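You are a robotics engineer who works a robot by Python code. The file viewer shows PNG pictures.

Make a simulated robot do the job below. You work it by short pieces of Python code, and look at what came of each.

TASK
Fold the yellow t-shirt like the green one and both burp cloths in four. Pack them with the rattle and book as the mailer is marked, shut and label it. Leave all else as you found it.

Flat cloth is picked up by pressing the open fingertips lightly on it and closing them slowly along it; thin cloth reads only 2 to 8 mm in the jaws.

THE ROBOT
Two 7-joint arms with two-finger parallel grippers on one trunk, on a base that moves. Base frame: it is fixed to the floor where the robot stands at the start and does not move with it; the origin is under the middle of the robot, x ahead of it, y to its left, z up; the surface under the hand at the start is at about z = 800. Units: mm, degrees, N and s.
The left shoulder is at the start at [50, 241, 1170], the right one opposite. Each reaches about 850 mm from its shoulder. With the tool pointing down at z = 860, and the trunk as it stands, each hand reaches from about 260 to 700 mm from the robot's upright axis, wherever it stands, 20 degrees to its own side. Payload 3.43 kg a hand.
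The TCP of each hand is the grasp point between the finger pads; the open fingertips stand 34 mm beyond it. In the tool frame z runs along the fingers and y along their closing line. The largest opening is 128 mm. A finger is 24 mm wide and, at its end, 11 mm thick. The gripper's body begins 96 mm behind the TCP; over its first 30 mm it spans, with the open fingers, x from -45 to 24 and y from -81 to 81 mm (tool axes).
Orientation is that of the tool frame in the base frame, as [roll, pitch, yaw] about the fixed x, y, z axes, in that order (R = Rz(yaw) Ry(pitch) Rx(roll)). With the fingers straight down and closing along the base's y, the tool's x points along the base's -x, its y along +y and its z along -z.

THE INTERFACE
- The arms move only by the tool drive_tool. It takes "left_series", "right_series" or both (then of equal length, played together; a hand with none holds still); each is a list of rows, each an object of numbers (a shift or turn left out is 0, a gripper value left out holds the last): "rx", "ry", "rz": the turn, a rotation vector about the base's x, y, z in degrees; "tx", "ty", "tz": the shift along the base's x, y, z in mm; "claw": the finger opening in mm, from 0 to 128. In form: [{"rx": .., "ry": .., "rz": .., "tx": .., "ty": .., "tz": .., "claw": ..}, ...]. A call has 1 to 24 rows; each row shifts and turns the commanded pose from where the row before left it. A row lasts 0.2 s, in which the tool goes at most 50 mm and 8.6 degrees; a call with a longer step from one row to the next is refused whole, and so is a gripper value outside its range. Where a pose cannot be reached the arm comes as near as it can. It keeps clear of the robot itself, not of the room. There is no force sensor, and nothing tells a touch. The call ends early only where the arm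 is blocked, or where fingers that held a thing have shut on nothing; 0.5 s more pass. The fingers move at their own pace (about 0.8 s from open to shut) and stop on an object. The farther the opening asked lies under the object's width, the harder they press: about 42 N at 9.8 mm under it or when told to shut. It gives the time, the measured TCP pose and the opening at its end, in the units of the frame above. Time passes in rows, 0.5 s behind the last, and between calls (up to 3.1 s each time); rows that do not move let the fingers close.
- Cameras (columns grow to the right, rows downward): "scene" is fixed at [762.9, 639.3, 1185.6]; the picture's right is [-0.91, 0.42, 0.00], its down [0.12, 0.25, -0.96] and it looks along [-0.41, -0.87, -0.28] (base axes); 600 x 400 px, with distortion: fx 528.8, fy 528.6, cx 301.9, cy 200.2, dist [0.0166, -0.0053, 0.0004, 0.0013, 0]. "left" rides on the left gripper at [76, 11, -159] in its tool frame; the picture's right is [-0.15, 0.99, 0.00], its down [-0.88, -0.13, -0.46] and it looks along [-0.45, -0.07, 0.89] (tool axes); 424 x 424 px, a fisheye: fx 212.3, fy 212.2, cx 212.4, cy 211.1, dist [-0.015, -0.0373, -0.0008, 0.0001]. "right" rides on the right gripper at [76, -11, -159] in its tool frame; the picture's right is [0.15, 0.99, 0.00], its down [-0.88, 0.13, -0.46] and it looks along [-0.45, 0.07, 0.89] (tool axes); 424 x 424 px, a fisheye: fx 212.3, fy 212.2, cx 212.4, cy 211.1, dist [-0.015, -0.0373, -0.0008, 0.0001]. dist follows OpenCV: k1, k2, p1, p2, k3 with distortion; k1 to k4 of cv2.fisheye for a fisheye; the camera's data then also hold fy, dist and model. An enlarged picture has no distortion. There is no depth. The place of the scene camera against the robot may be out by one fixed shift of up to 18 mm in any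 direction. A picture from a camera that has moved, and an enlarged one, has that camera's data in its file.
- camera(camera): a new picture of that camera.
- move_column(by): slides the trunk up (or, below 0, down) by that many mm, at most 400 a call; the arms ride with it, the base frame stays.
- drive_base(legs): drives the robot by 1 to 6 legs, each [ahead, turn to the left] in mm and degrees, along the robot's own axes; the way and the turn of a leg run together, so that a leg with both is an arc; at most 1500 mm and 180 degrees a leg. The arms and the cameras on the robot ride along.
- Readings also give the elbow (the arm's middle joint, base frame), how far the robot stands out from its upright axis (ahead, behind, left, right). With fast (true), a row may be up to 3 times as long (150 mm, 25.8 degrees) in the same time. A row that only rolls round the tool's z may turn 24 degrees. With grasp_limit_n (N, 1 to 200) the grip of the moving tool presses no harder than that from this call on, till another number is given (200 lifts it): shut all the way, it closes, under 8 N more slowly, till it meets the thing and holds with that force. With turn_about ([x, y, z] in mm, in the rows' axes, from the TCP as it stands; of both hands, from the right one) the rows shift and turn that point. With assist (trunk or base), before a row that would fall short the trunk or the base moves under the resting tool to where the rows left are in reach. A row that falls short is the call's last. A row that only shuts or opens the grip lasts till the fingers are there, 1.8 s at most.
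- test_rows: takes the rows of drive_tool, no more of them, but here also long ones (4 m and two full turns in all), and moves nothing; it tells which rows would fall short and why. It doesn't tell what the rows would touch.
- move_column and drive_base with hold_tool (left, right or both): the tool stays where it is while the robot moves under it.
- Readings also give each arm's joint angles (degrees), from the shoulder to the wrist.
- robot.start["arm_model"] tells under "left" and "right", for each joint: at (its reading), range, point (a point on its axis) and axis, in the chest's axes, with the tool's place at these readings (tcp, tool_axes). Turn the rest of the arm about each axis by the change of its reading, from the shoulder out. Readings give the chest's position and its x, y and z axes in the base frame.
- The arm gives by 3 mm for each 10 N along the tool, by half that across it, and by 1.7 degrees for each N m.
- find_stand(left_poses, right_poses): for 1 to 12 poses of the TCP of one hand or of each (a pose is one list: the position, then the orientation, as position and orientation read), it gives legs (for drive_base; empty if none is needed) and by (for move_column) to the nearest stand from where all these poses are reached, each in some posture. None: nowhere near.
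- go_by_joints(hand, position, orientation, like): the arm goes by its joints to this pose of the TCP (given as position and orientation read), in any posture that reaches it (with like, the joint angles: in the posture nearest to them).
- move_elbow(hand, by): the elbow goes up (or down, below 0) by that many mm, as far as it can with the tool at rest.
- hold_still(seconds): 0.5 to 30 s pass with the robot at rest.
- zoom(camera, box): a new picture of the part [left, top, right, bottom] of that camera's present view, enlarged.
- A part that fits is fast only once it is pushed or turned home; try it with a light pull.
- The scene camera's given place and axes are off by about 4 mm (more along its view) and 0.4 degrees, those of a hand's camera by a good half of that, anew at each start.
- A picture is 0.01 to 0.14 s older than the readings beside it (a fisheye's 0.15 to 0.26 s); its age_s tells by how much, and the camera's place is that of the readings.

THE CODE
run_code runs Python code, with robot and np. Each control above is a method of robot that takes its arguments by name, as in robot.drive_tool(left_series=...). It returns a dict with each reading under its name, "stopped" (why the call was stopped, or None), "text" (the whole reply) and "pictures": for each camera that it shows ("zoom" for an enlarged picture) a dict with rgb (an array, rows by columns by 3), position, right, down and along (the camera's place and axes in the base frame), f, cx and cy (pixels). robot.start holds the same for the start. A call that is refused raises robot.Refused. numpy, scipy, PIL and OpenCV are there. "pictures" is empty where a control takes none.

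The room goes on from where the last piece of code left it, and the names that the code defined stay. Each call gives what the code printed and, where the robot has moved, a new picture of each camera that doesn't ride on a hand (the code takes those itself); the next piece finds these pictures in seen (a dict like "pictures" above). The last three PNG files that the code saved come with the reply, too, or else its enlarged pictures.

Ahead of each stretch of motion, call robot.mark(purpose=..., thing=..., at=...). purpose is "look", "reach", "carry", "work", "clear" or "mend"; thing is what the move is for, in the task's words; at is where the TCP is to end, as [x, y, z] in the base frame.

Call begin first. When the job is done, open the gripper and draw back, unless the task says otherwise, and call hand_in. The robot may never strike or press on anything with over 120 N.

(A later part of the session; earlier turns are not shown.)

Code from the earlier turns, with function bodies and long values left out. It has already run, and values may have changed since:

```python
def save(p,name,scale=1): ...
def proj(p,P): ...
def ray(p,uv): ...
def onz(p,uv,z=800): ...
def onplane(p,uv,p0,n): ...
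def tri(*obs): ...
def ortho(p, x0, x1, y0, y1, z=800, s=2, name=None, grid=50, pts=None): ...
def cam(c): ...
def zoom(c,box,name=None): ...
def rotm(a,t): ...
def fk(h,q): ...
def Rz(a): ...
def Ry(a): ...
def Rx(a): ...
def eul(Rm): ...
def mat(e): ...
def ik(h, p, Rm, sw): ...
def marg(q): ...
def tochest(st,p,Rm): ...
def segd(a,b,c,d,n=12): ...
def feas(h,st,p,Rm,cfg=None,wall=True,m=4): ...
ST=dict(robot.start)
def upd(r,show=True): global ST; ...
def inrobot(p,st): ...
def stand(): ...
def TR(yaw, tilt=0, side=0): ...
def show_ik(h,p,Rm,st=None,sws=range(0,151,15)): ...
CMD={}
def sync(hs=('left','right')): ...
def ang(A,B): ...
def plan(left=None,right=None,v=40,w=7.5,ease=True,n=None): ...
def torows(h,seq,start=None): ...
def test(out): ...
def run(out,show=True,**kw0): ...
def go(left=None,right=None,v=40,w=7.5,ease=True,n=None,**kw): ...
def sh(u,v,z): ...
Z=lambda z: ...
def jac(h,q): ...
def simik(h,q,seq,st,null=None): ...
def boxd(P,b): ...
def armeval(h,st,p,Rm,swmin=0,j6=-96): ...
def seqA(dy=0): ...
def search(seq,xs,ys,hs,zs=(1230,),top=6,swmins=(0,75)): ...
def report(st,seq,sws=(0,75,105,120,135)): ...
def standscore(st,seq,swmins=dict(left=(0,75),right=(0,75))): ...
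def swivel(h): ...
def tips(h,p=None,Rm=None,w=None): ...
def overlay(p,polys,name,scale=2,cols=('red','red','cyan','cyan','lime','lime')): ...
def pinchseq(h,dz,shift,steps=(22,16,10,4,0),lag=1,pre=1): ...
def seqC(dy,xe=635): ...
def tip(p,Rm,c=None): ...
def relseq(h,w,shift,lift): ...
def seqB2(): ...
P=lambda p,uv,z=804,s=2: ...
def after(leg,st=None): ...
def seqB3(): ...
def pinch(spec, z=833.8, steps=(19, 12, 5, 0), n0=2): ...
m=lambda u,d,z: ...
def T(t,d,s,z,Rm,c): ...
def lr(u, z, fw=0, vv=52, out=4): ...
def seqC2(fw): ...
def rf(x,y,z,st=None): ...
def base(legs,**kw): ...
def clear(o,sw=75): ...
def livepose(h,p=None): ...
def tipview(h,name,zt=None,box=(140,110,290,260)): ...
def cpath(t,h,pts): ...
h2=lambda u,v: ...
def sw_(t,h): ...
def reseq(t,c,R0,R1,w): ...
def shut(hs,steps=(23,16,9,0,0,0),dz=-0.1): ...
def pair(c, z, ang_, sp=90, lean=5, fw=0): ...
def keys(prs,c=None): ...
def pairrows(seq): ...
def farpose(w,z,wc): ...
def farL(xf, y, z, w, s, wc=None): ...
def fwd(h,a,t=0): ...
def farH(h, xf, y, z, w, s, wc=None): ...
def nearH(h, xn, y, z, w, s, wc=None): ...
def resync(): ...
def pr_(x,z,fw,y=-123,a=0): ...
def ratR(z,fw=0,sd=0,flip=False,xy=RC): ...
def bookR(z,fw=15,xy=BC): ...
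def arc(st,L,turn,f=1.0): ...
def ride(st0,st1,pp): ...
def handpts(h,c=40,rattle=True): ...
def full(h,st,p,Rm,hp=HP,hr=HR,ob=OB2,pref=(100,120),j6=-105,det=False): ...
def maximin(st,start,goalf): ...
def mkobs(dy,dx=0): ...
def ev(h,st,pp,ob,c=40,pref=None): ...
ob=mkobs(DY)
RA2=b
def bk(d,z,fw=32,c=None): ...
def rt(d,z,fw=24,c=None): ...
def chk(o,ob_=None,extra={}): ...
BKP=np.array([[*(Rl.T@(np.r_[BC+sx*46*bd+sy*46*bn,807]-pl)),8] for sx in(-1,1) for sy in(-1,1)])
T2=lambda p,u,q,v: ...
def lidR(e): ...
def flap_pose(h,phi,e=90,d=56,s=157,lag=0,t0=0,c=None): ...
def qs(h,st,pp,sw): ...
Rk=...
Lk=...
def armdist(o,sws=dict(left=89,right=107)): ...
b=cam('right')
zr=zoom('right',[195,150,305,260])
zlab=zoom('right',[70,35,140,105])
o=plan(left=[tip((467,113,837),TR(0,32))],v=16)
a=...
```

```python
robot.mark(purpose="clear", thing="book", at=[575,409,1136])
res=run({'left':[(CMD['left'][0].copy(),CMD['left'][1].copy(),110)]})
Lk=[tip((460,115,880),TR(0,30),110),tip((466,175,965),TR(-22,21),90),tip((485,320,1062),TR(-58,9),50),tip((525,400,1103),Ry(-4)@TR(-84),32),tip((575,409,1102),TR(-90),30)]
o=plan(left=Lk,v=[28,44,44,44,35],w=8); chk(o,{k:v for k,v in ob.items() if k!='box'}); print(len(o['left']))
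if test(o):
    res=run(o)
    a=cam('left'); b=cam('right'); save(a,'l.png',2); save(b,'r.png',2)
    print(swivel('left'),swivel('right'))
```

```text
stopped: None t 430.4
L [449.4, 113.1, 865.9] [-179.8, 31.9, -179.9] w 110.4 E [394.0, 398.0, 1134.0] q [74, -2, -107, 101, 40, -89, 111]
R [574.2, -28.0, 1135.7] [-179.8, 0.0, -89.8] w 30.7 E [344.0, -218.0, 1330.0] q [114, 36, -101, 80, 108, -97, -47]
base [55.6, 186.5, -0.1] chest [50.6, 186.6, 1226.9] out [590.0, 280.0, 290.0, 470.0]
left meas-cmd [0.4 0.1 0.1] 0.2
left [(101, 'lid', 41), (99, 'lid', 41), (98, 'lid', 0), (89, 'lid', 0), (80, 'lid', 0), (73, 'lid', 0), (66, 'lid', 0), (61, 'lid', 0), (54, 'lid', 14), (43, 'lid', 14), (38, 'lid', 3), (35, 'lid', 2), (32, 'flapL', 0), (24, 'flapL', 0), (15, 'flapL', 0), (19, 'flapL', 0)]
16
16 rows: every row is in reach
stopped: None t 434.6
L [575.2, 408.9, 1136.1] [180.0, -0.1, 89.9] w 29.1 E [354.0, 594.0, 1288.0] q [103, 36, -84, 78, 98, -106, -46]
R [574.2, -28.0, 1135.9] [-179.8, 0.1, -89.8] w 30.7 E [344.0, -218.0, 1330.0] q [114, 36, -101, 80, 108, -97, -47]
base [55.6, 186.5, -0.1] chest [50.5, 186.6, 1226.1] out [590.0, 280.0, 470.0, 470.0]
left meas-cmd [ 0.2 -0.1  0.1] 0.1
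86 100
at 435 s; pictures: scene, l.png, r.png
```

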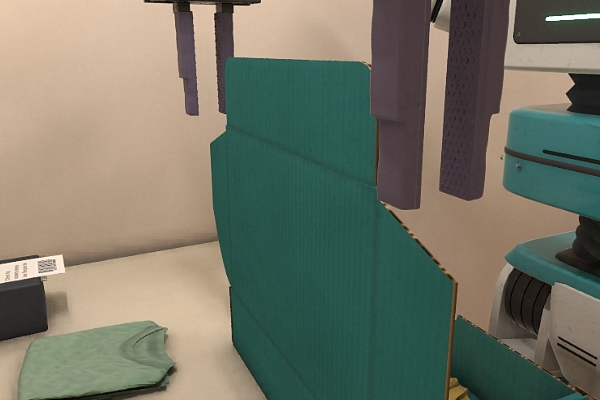

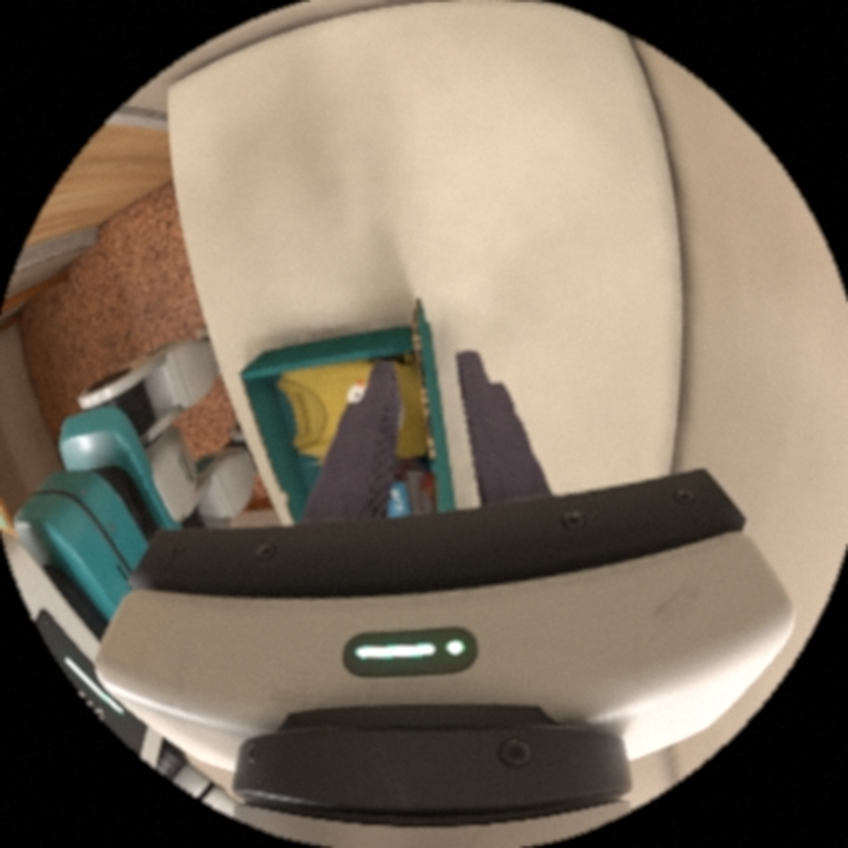

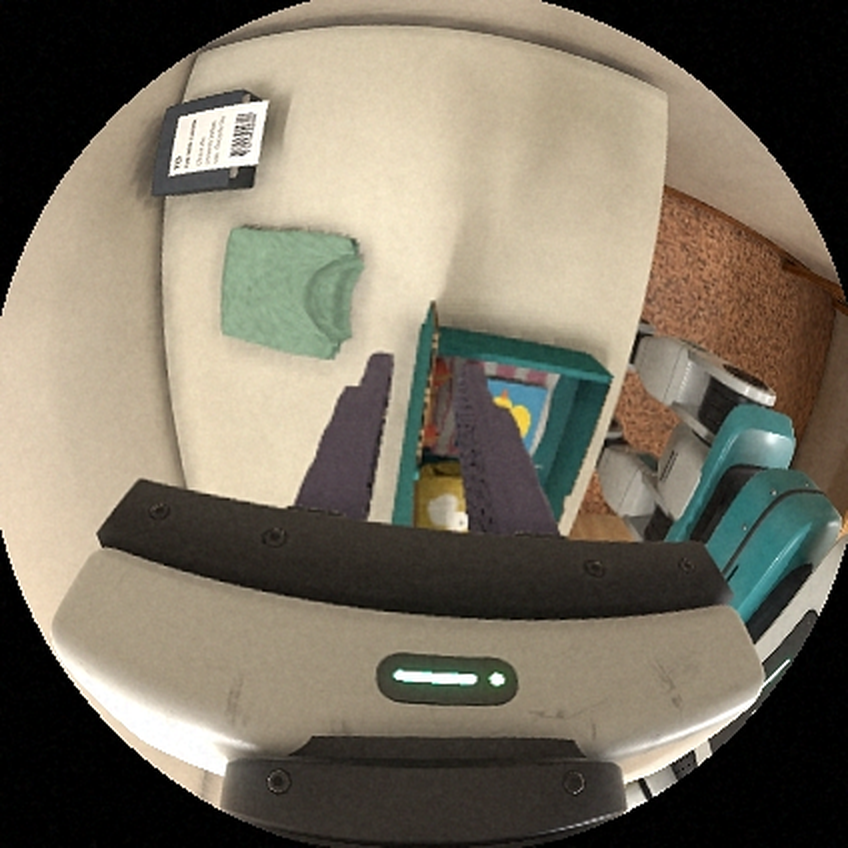

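```python
LA6=a;RA6=b
zL=zoom('left',[120,140,240,260]); save(zL,'z1.png',2)
zR=zoom('right',[195,145,315,265]); save(zR,'z2.png',2)
zS=zoom('scene',[340,130,490,330]); save(zS,'z3.png',2)
```

```text
at 435 s; pictures: z1.png, z2.png, z3.png
```

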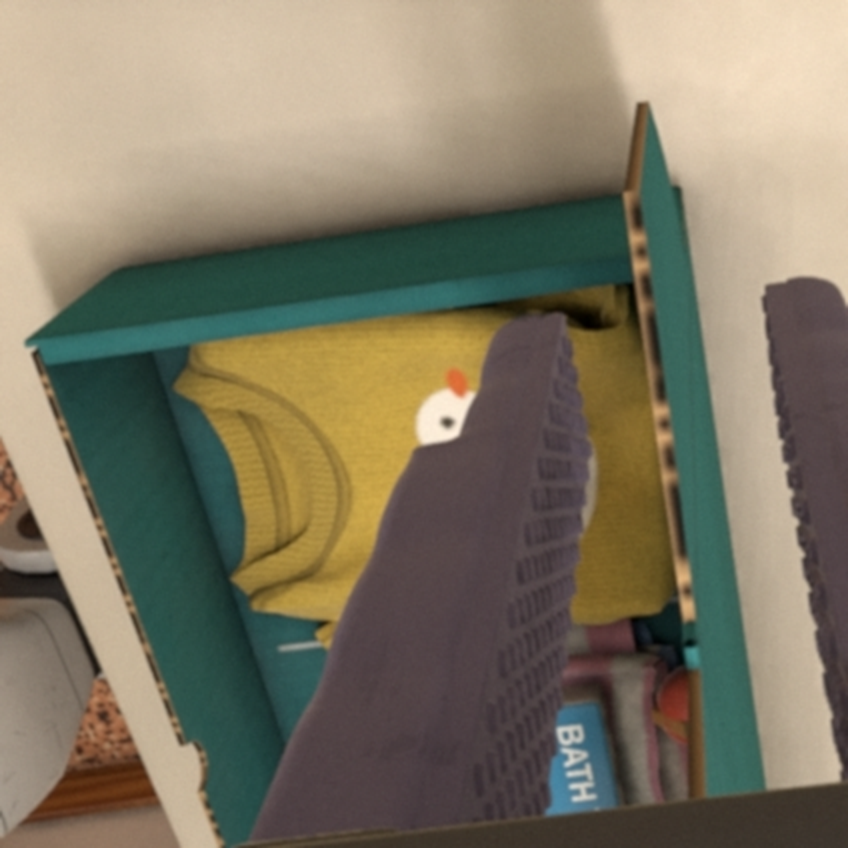

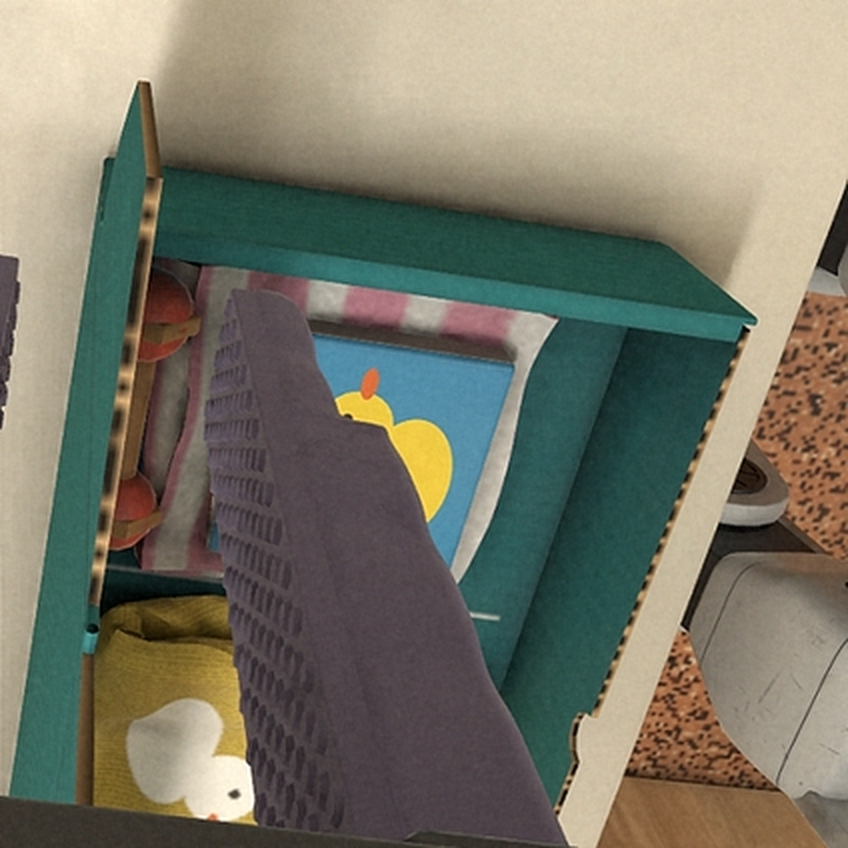

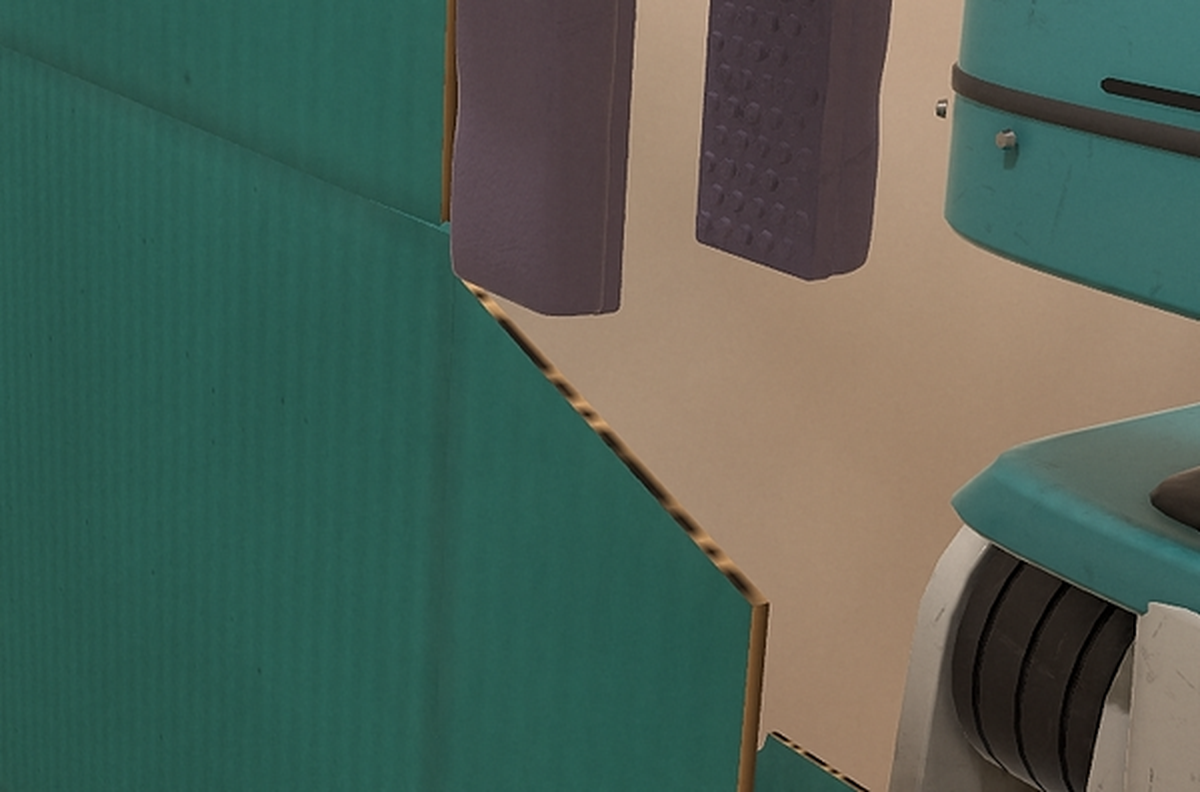

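```python
h_=lambda u,v:(u/2-.25,v/2-.25)
print('L corner',onz(zL,h_(631,194),1059.5).round(1),'L root',onz(zL,h_(689,621),1086).round(1),'L lower',onz(zL,h_(643,103),968).round(1),'lidtop',onz(zL,h_(692,652),1096).round(1))
print('R corner',onz(zR,h_(154,179),1059.5).round(1),'R root',onz(zR,h_(95,605),1086).round(1),'R lower',onz(zR,h_(145,82),968).round(1),'lidtop',onz(zR,h_(91,635),1096).round(1))
print('L corner tri',tri((zL,h_(631,194)),(zS,h_(759,604))),'R corner tri',tri((zR,h_(154,179)),(RA2,h_(141,96))))
print('L front outer',onz(zL,h_(26,343),883).round(1),'inner',onz(zL,h_(48,364),883).round(1),'inner back',onz(zL,h_(632,280),883).round(1),'back bottom',onz(zL,h_(680,188),800).round(1),'front bottom',onz(zL,h_(123,268),800).round(1))
print('R front outer',onz(zR,h_(759,321),883).round(1),'inner',onz(zR,h_(738,341),883).round(1),'inner back',onz(zR,h_(156,256),883).round(1),'back bottom',onz(zR,h_(105,158),800).round(1),'front bottom',onz(zR,h_(663,242),800).round(1))
print('front wall',onz(zL,h_(38,352),883).round(1),onz(zL,h_(183,742),883).round(1),onz(zR,h_(745,328),883).round(1),onz(zR,h_(594,713),883).round(1))
# thickness
print(onz(zR,h_(146,179),1059.5).round(1),onz(zR,h_(162,180),1059.5).round(1))
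# scene offset from the left finger tips
print('scene tip corners',onplane(zS,h_(812,280),[575.2-14.5,0,0],[1,0,0]).round(1),onplane(zS,h_(697,240),[575.2-14.5,0,0],[1,0,0]).round(1))
for n,uv in(('crease',(447,500)),('lid edge',(452,228)),('corner',(751,602))): print(n,onplane(zS,h_(*uv),[576.5,0,0],[1,0,0]).round(1))
```

```text
L corner [ 573.5  426.8 1059.5] L root [ 573.3  354.3 1086. ] L lower [574.3 425.5 968. ] lidtop [ 573.6  354.1 1096. ]
R corner [ 569.5  -44.2 1059.5] R root [ 569.    30.3 1086. ] R lower [569.4 -43.9 968. ] lidtop [ 569.5   30.3 1096. ]
L corner tri (array([ 572.3,  428.2, 1059.6]), array([1.8, 1.8])) R corner tri (array([ 569.6,  -45.2, 1063. ]), array([0.2, 0.2]))
L front outer [361.2 364.9 883. ] inner [365.7 356.9 883. ] inner back [558.9 356.9 883. ] back bottom [576.1 363.3 800. ] front bottom [362.8 364.3 800. ]
R front outer [352.5  17.2 883. ] inner [356.8  25.  883. ] inner back [553.   25.4 883. ] back bottom [571.8  16.7 800. ] front bottom [354.2  16.3 800. ]
front wall [363.9 361.4 883. ] [362.4 203.4 883. ] [356.2  20.2 883. ] [356.1 180.1 883. ]
[ 570.9  -44.  1059.5] [ 568.   -44.2 1059.5]
scene tip corners [ 560.7  423.1 1104.1] [ 560.7  398.3 1103.8]
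crease [ 576.5  357.8 1049.7]
lid edge [ 576.5  355.9 1097.3]
corner [ 576.5  433.9 1062.7]
at 435 s; pictures: none, as the robot has not moved
```

```python
l1,l2=onz(zL,h_(566,314),1102),onz(zL,h_(766,285),1102); print(l1.round(1),l2.round(1),((l1+l2)/2).round(1),ST['left_position'])
r1,r2=onz(zR,h_(232,290),1102),onz(zR,h_(19,257),1102); print(r1.round(1),r2.round(1),((r1+r2)/2).round(1),ST['right_position'])
print(zL['position'],zR['position'])
zS2=zoom('scene',[165,60,255,180]); save(zS2,'z3.png',2)
```

```text
[ 563.6  420.7 1102. ] [ 593.9  420.7 1102. ] [ 578.7  420.7 1102. ] [575.2, 408.9, 1136.1]
[ 557.6  -39.9 1102. ] [ 590.6  -40.1 1102. ] [ 574.1  -40.  1102. ] [574.2, -28.0, 1135.9]
[ 587.8  484.2 1295.6] [ 585.1 -104.3 1295.7]
at 435 s; pictures: z3.png
```

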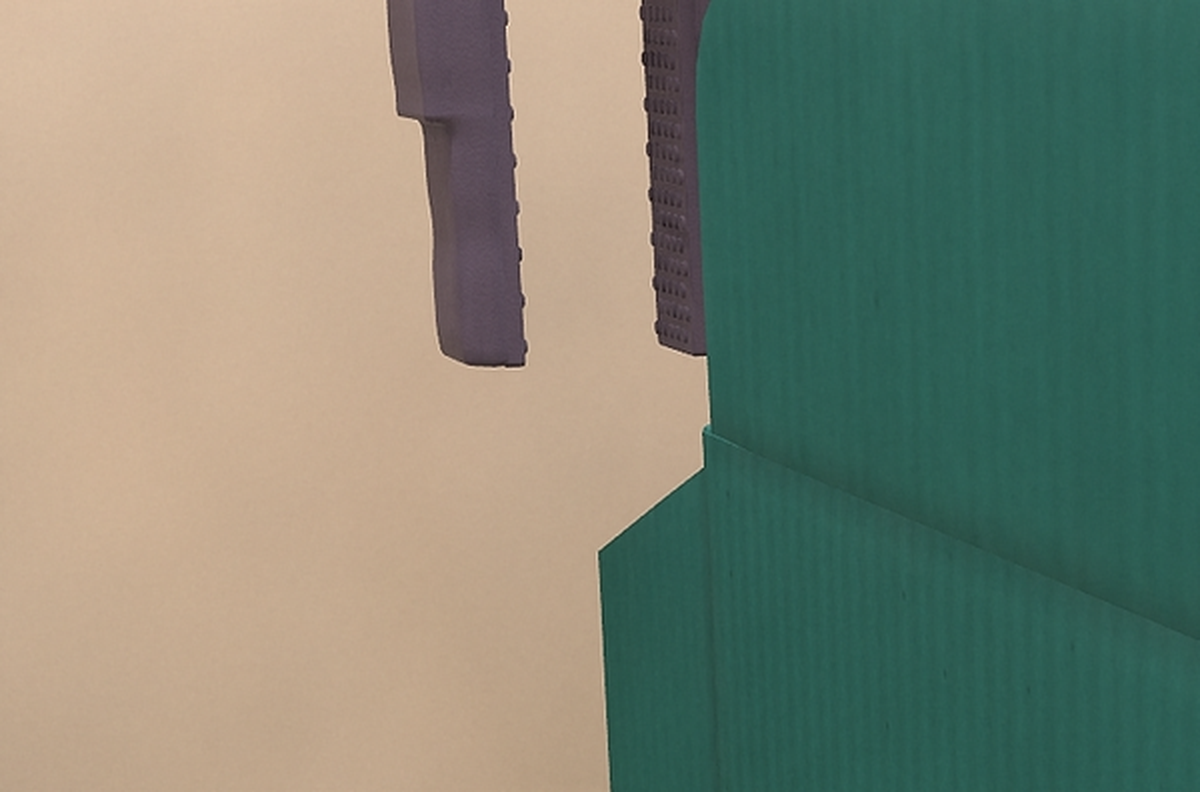

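```python
HX,HZ,yc,HW=569.7,883.,191.5,162.5
robot.mark(purpose="reach", thing="mailer side flaps", at=[569.7,-23,1074])
r=base([[-95,0]],hold_tool="both")
print(r['stopped'],stand(),swivel('left'),swivel('right'))
```

```text
stopped: None t 437.4
L [575.7, 408.5, 1136.0] [-179.9, 0.0, 89.9] w 29.1 E [300.0, 499.0, 1295.0] q [103, 17, -85, 39, 91, -105, -68]
R [575.7, -27.7, 1136.3] [-179.8, 0.0, -89.7] w 30.7 E [296.0, -125.0, 1318.0] q [108, 17, -102, 40, 106, -99, -67]
base [-42.4, 185.3, 0.1] chest [-43.7, 186.2, 1227.2] out [680.0, 280.0, 370.0, 380.0]
None (-43.7, 186.2, np.float64(0.24637033345125245), 1227.2) 86 102
at 437 s; pictures: scene
```

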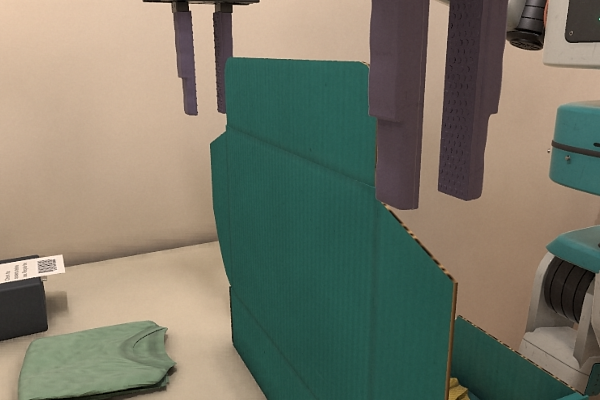

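```python
FD,FS=52,164
def fp(phi,e=90,lag=0,c=None): return {h:flap_pose(h,phi,e,FD,FS,lag,0,c) for h in('left','right')}
g=fp(0,c=14)
o=plan(left=[(g['left'][0]+[0,0,35],g['left'][1],22),g['left']],right=[(g['right'][0]+[0,0,35],g['right'][1],22),g['right']],v=20)
print(g['left'][0],g['right'][0])
if test(o):
    res=run(o)
    if not res['stopped']:
        res=run({h:[(CMD[h][0].copy(),CMD[h][1].copy(),0)] for h in CMD},grasp_limit_n=8)
    a=cam('left'); b=cam('right'); save(a,'l.png',2); save(b,'r.png',2)
```

```text
[ 569.7  406.  1081. ] [ 569.7  -23.  1081. ]
4 rows: every row is in reach
stopped: None t 438.6
L [570.0, 406.2, 1080.3] [180.0, -0.1, 90.0] w 13.8 E [298.0, 524.0, 1264.0] q [97, 22, -85, 49, 90, -100, -63]
R [570.0, -22.7, 1080.6] [179.9, 0.1, -90.1] w 13.4 E [297.0, -146.0, 1293.0] q [104, 21, -101, 49, 104, -94, -62]
base [-42.5, 185.3, 0.1] chest [-43.5, 186.3, 1227.2] out [680.0, 280.0, 400.0, 400.0]
left meas-cmd [ 0.3  0.2 -0.7] 0.1
right meas-cmd [ 0.3  0.3 -0.4] 0.2
stopped: None t 439.5
L [570.1, 406.1, 1080.5] [179.9, -0.1, 90.1] w 1.9 E [298.0, 524.0, 1264.0] q [97, 22, -85, 49, 90, -100, -62]
R [570.0, -22.8, 1080.9] [180.0, 0.1, -90.1] w 1.9 E [297.0, -147.0, 1294.0] q [104, 21, -101, 50, 104, -94, -62]
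base [-42.5, 185.3, 0.1] chest [-43.5, 186.2, 1227.1] out [680.0, 280.0, 400.0, 400.0]
left meas-cmd [ 0.4  0.1 -0.5] 0.2
right meas-cmd [ 0.3  0.2 -0.1] 0.1
at 440 s; pictures: scene, l.png, r.png
```

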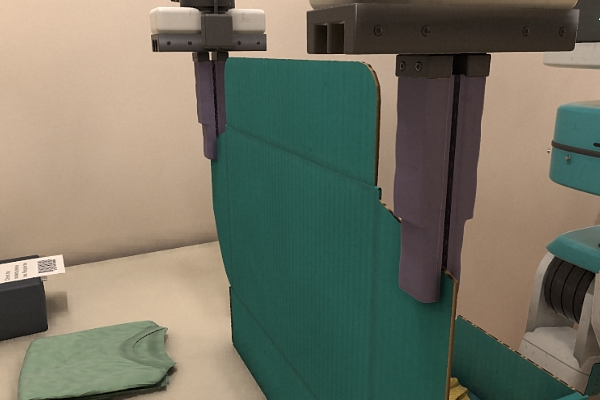

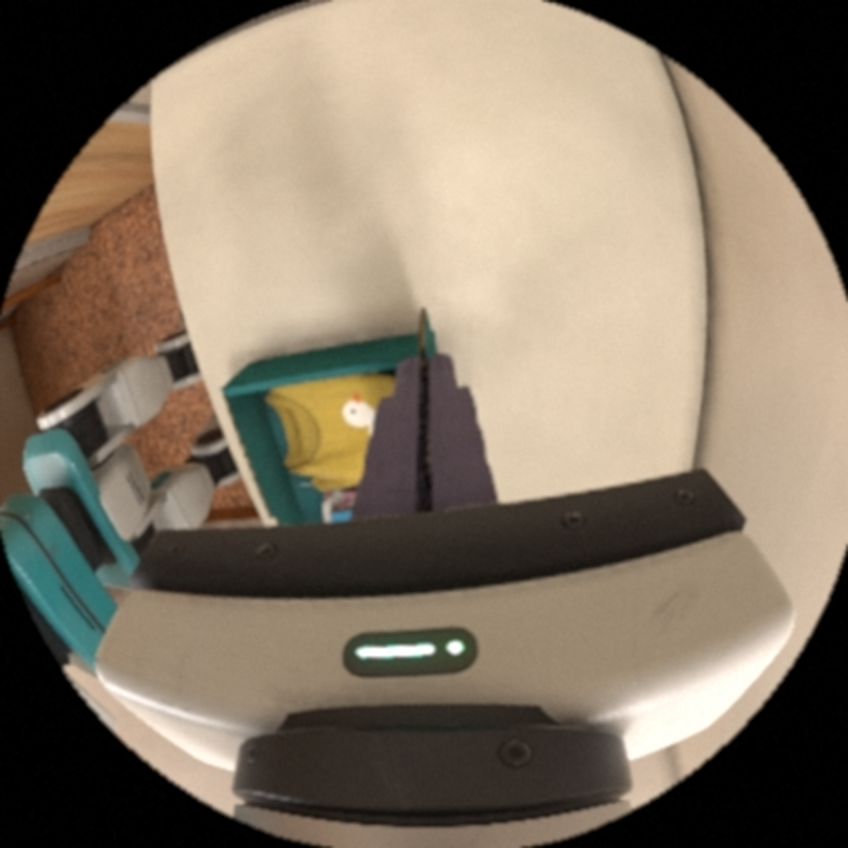

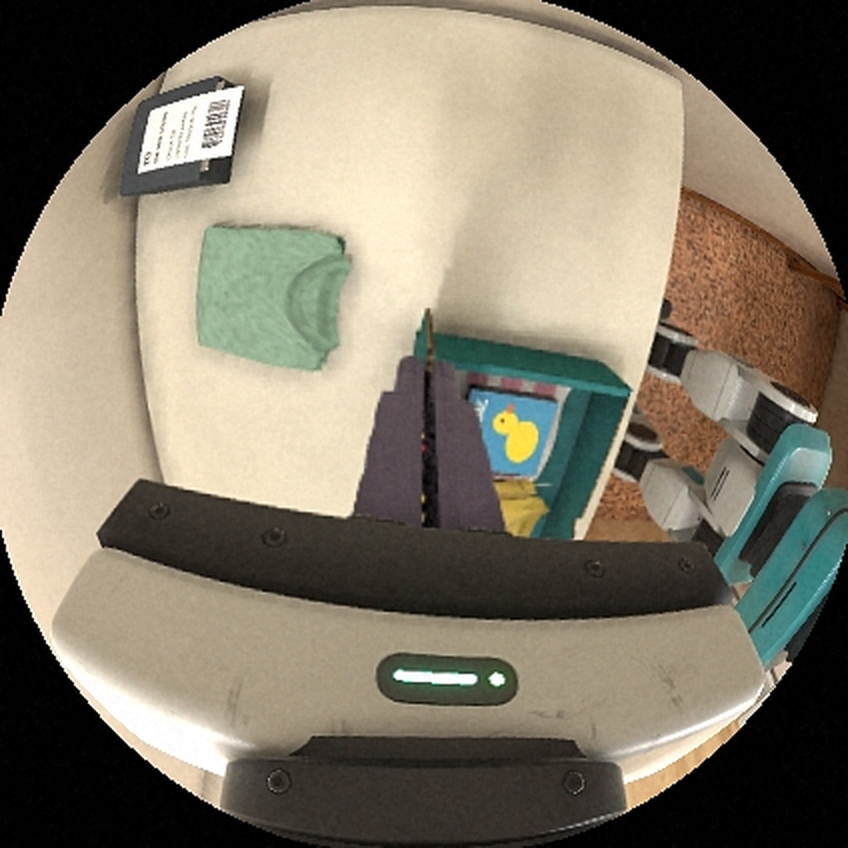

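```python
def fseq(seq):
    return {h:[fp(*s_,c=0)[h] if len(s_)==3 else fp(*s_,lag=0,c=0)[h] for s_ in seq] for h in('left','right')}
ph=np.r_[4,np.linspace(11,101,13),105]
o=fseq([(p_,90) for p_ in ph])
if test(o):
    robot.mark(purpose="work", thing="mailer side flaps", at=np.round(o['right'][-1][0]).tolist())
    res=run(o)
    a=cam('left'); b=cam('right'); save(a,'l.png',2); save(b,'r.png',2)
```

```text
15 rows: every row is in reach
stopped: None t 442.9
L [519.8, 340.5, 1080.4] [179.8, 0.0, -165.1] w 2.6 E [296.0, 533.0, 1263.0] q [97, 23, -84, 68, 92, -100, 60]
R [519.7, 42.6, 1080.7] [-179.9, 0.0, 165.0] w 2.6 E [287.0, -148.0, 1325.0] q [111, 21, -110, 68, 112, -87, 58]
base [-42.5, 185.3, 0.1] chest [-43.4, 186.2, 1227.3] out [610.0, 280.0, 410.0, 410.0]
left meas-cmd [ 0.3 -0.  -0.6] 0.2
right meas-cmd [ 0.2  0.1 -0.3] 0.1
at 443 s; pictures: scene, l.png, r.png
```

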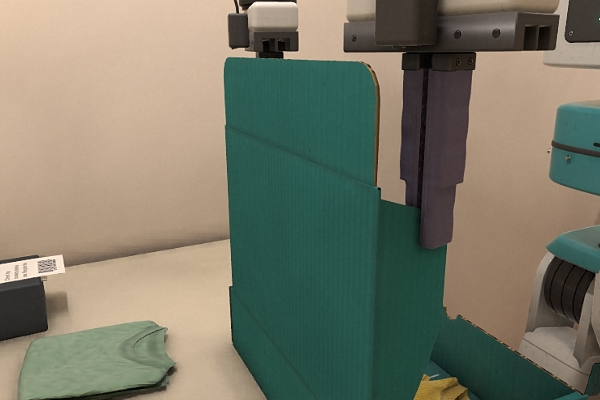

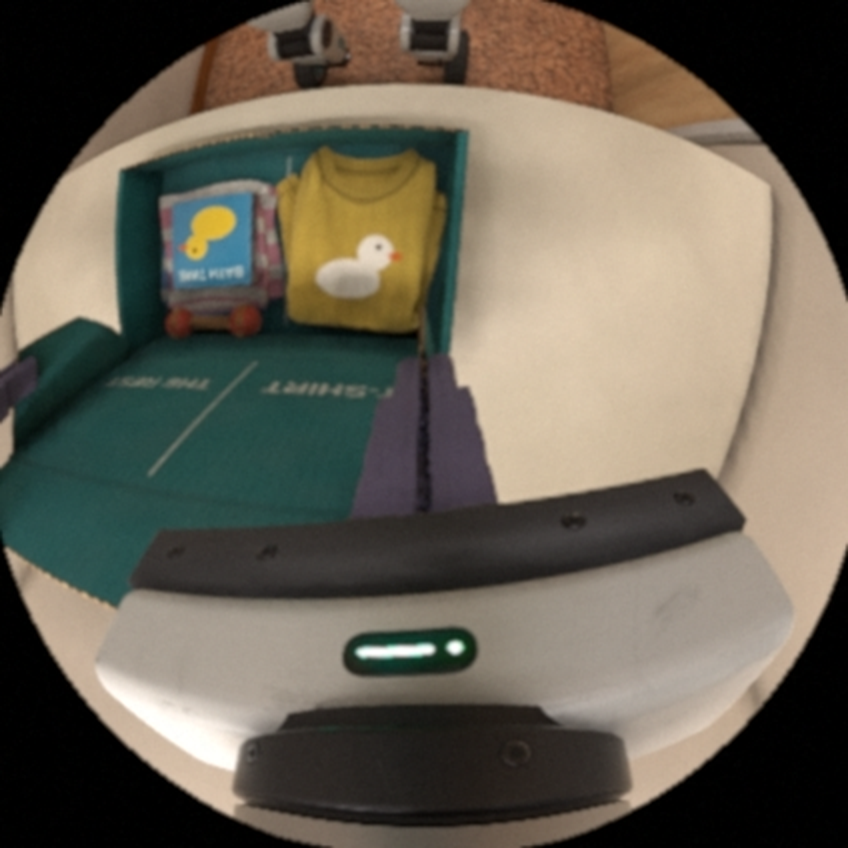

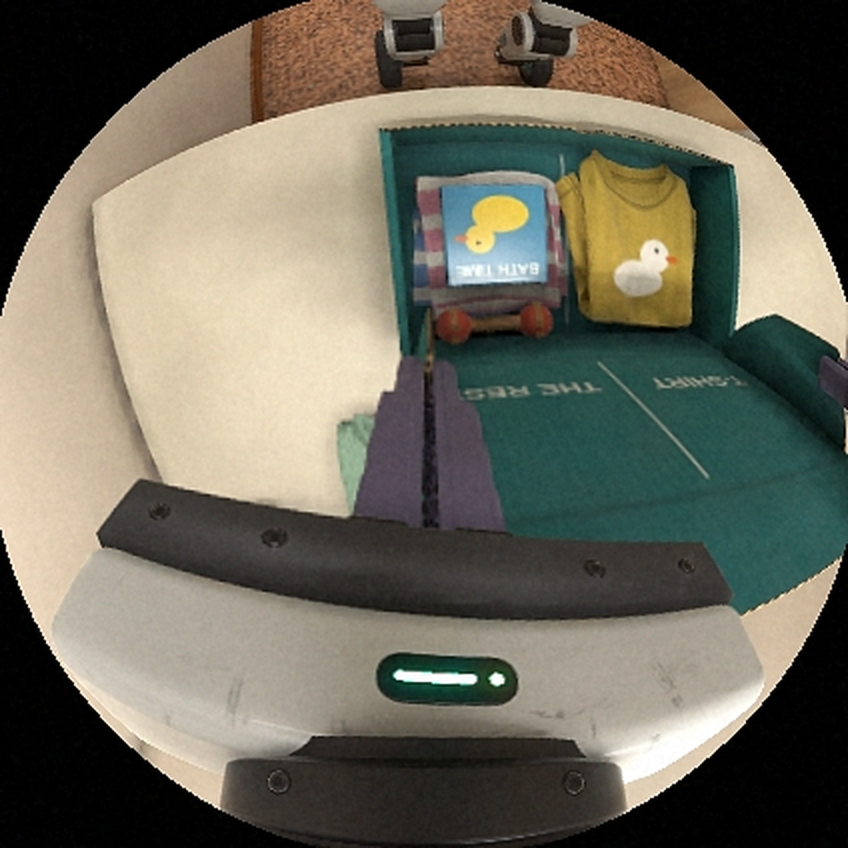

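```python
LA7=a;RA7=b
ortho(RA7,340,600,0,380,820,3,'o.png')
res=run({'right':[(CMD['right'][0].copy(),CMD['right'][1].copy(),56)]})
b=cam('right'); save(b,'r.png',2)
zR=zoom('right',[160,130,270,240]); save(zR,'z2.png',2)
```

```text
stopped: None t 444.0
L [519.7, 340.7, 1080.4] [179.9, 0.0, -165.2] w 2.6 E [295.0, 533.0, 1263.0] q [97, 23, -84, 68, 92, -100, 59]
R [519.9, 41.8, 1080.6] [-179.9, 0.1, 165.2] w 56.6 E [287.0, -148.0, 1325.0] q [111, 21, -110, 68, 112, -87, 58]
base [-42.5, 185.3, 0.1] chest [-43.5, 186.2, 1227.3] out [610.0, 280.0, 410.0, 410.0]
right meas-cmd [ 0.4 -0.7 -0.4] 0.2
at 444 s; pictures: scene, o.png, r.png, z2.png
```

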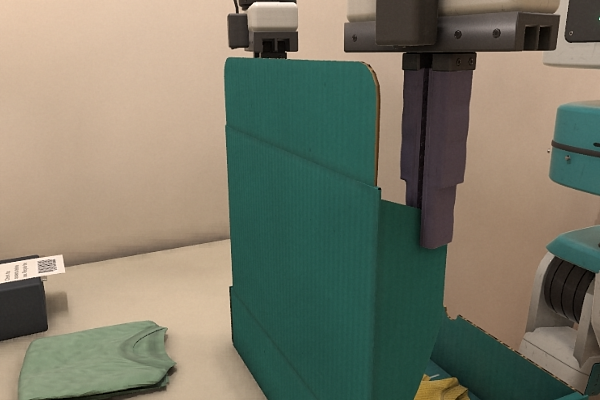

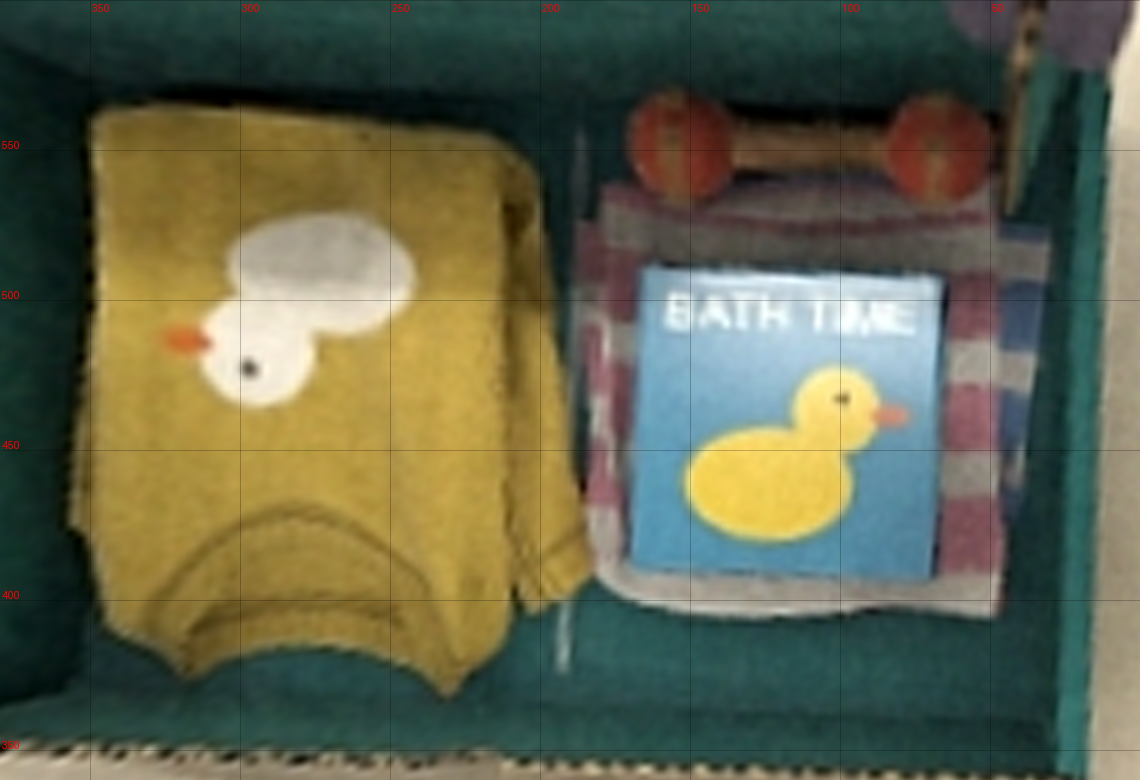

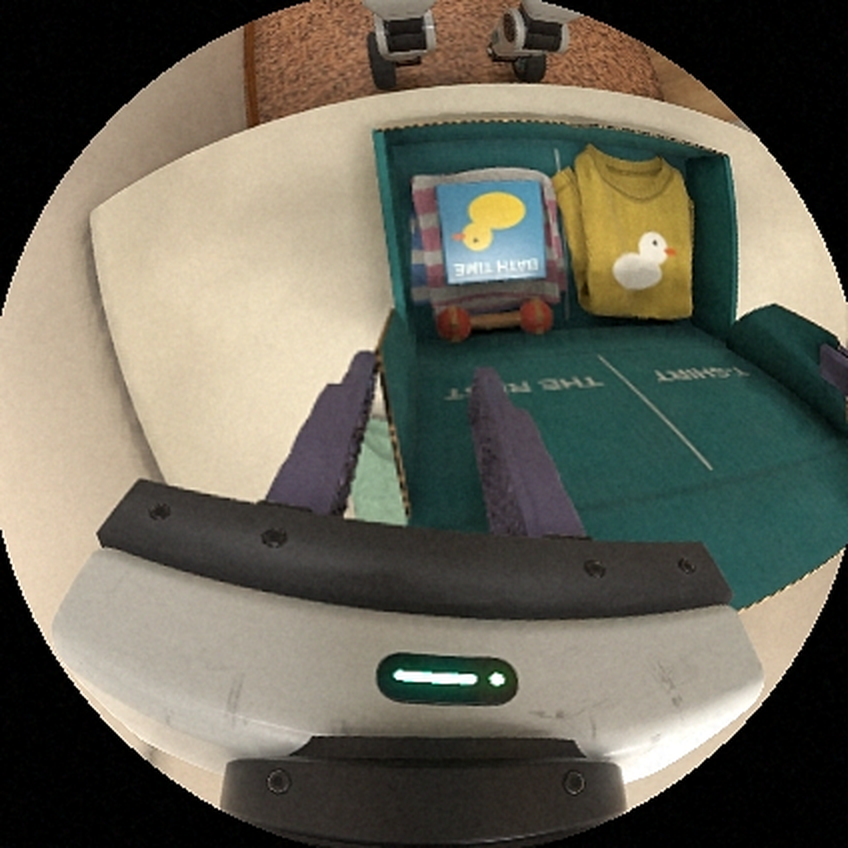

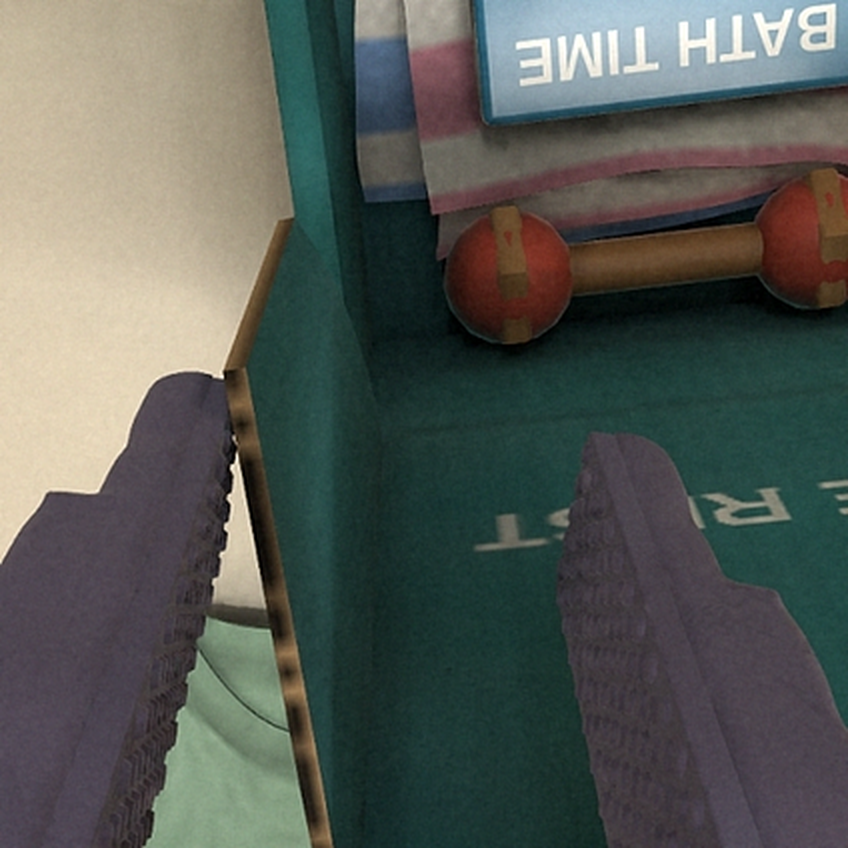

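```python
def flapang(pic,c1,c2):
    p1=onz(pic,h_(*c1),1060);p2=onz(pic,h_(*c2),1078);d=p1-p2
    return p1.round(1),p2.round(1),np.degrees(np.arctan2(-d[0],abs(d[1]) if False else -d[1]))
print(flapang(zR,(236,372),(322,848)))
res=run({'right':[(CMD['right'][0].copy(),CMD['right'][1].copy(),112)]})
b=cam('right'); save(b,'r.png',2)
zR=zoom('right',[140,140,260,260]); save(zR,'z2.png',2)
```

```text
(array([ 496.5,   23.6, 1060. ]), array([ 555.7,   27.2, 1078. ]), np.float64(86.52732673059374))
stopped: None t 444.8
L [519.7, 340.7, 1080.4] [179.9, 0.0, -165.2] w 2.6 E [295.0, 533.0, 1263.0] q [97, 23, -84, 68, 92, -100, 59]
R [519.4, 42.8, 1080.6] [-179.9, 0.1, 164.9] w 111.7 E [287.0, -148.0, 1325.0] q [111, 21, -110, 68, 112, -87, 58]
base [-42.5, 185.3, 0.1] chest [-43.5, 186.2, 1227.3] out [610.0, 280.0, 410.0, 410.0]
right meas-cmd [-0.1  0.3 -0.4] 0.2
at 445 s; pictures: scene, r.png, z2.png
```

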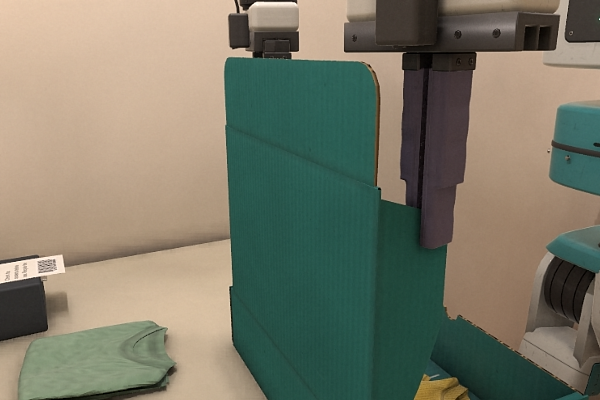

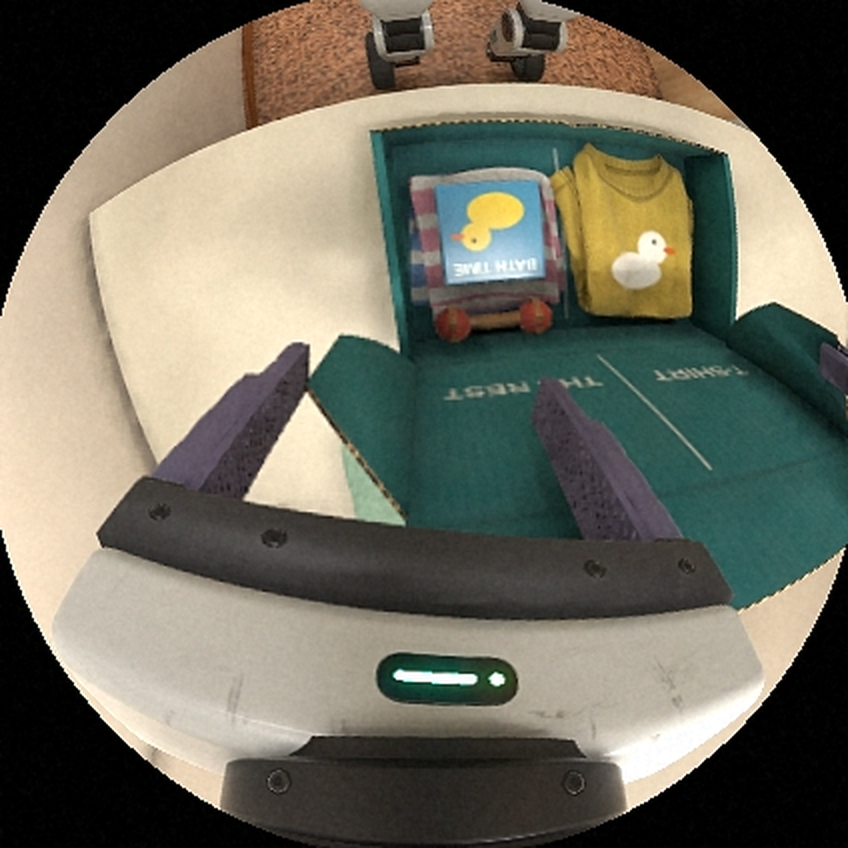

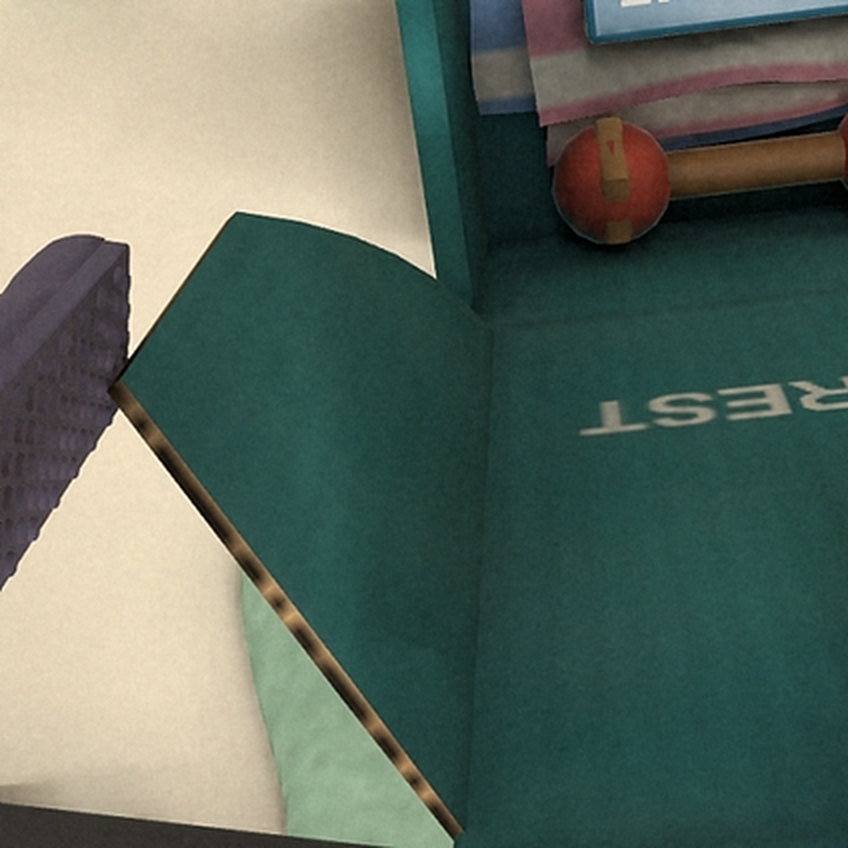

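```python
for xb in (-100,-130):
  st=(xb,186.2,0,1227)
  for phi,e,lag in [(105,90,0),(98,70,0),(96,55,0),(94,45,-15),(93,35,-25),(93,35,-33),(93,35,-38)]:
    pp=flap_pose('left',phi,e,FD,FS,lag)
    print(xb,phi,e,lag,[qs('left',st,pp,sw) for sw in (50,70,90)],(pp[0]-236*pp[1][:,2]).round())
  for t in [(415,185,1060),(385,185,960),(420,185,890)]:
    print('R',t,qs('right',st,tip(t,fwd('right',4)),105))
zT=zoom('scene',[215,45,395,205]); save(zT,'z3.png',2)
```

```text
-100 105 90 0 [[85, 7, -49, 42, 55, -112, 41], [91, 11, -68, 42, 75, -106, 45], [98, 12, -89, 42, 93, -98, 46]] [ 519.  341. 1317.]
-100 98 70 0 [[64, 25, -45, 97, 49, -111, 55], [78, 34, -65, 97, 64, -98, 64], [95, 37, -89, 97, 77, -84, 69]] [ 373.  347. 1273.]
-100 96 55 0 [[47, 31, -44, 120, 32, -105, 59], [65, 42, -65, 120, 44, -94, 73], [88, 45, -91, 120, 53, -80, 85]] [ 278.  349. 1209.]
-100 94 45 -15 [[24, 39, -50, 133, -7, -83, 64], [46, 47, -74, 133, -2, -85, 83], [73, 48, -102, 133, 4, -84, 102]] [ 185.  350. 1100.]
-100 93 35 -25 [[11, 42, -59, 125, -48, -66, 86], [34, 47, -85, 125, -43, -79, 99], [59, 44, -113, 125, -36, -91, 113]] [142. 351. 986.]
-100 93 35 -33 [[9, 41, -61, 119, -62, -64, 96], [32, 45, -87, 119, -56, -79, 105], [55, 42, -114, 119, -47, -93, 116]] [138. 351. 950.]
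-100 93 35 -38 [[9, 40, -62, 115, -71, -64, 102], [30, 44, -88, 115, -63, -80, 109], [53, 41, -114, 115, -53, -94, 118]] [138. 351. 928.]
R (415, 185, 1060) [108, 7, -98, 72, 105, -89, -26]
R (385, 185, 960) [100, 10, -103, 84, 97, -79, -18]
R (420, 185, 890) [92, 6, -107, 73, 94, -73, -24]
-130 105 90 0 [None, None, None] [ 519.  341. 1317.]
-130 98 70 0 [[66, 23, -45, 89, 48, -108, 51], [79, 31, -66, 89, 63, -96, 59], [95, 34, -89, 89, 78, -83, 64]] [ 373.  347. 1273.]
-130 96 55 0 [[50, 30, -44, 114, 32, -101, 56], [66, 40, -65, 114, 44, -91, 70], [88, 43, -91, 114, 54, -78, 81]] [ 278.  349. 1209.]
-130 94 45 -15 [[27, 37, -49, 128, -4, -80, 63], [48, 46, -72, 128, 1, -81, 81], [73, 47, -100, 128, 6, -80, 100]] [ 185.  350. 1100.]
-130 93 35 -25 [[13, 39, -56, 121, -45, -63, 84], [35, 45, -81, 121, -40, -75, 98], [59, 44, -109, 121, -33, -85, 112]] [142. 351. 986.]
-130 93 35 -33 [[12, 38, -58, 115, -60, -60, 95], [32, 44, -83, 115, -53, -75, 105], [55, 42, -110, 115, -45, -88, 116]] [138. 351. 950.]
-130 93 35 -38 [[11, 37, -59, 111, -69, -60, 102], [31, 43, -84, 111, -61, -75, 109], [53, 41, -110, 111, -51, -89, 119]] [138. 351. 928.]
R (415, 185, 1060) [107, 4, -99, 62, 105, -89, -33]
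R (385, 185, 960) [99, 8, -103, 76, 98, -79, -24]
R (420, 185, 890) [91, 3, -107, 63, 95, -74, -31]
at 445 s; pictures: z3.png
```

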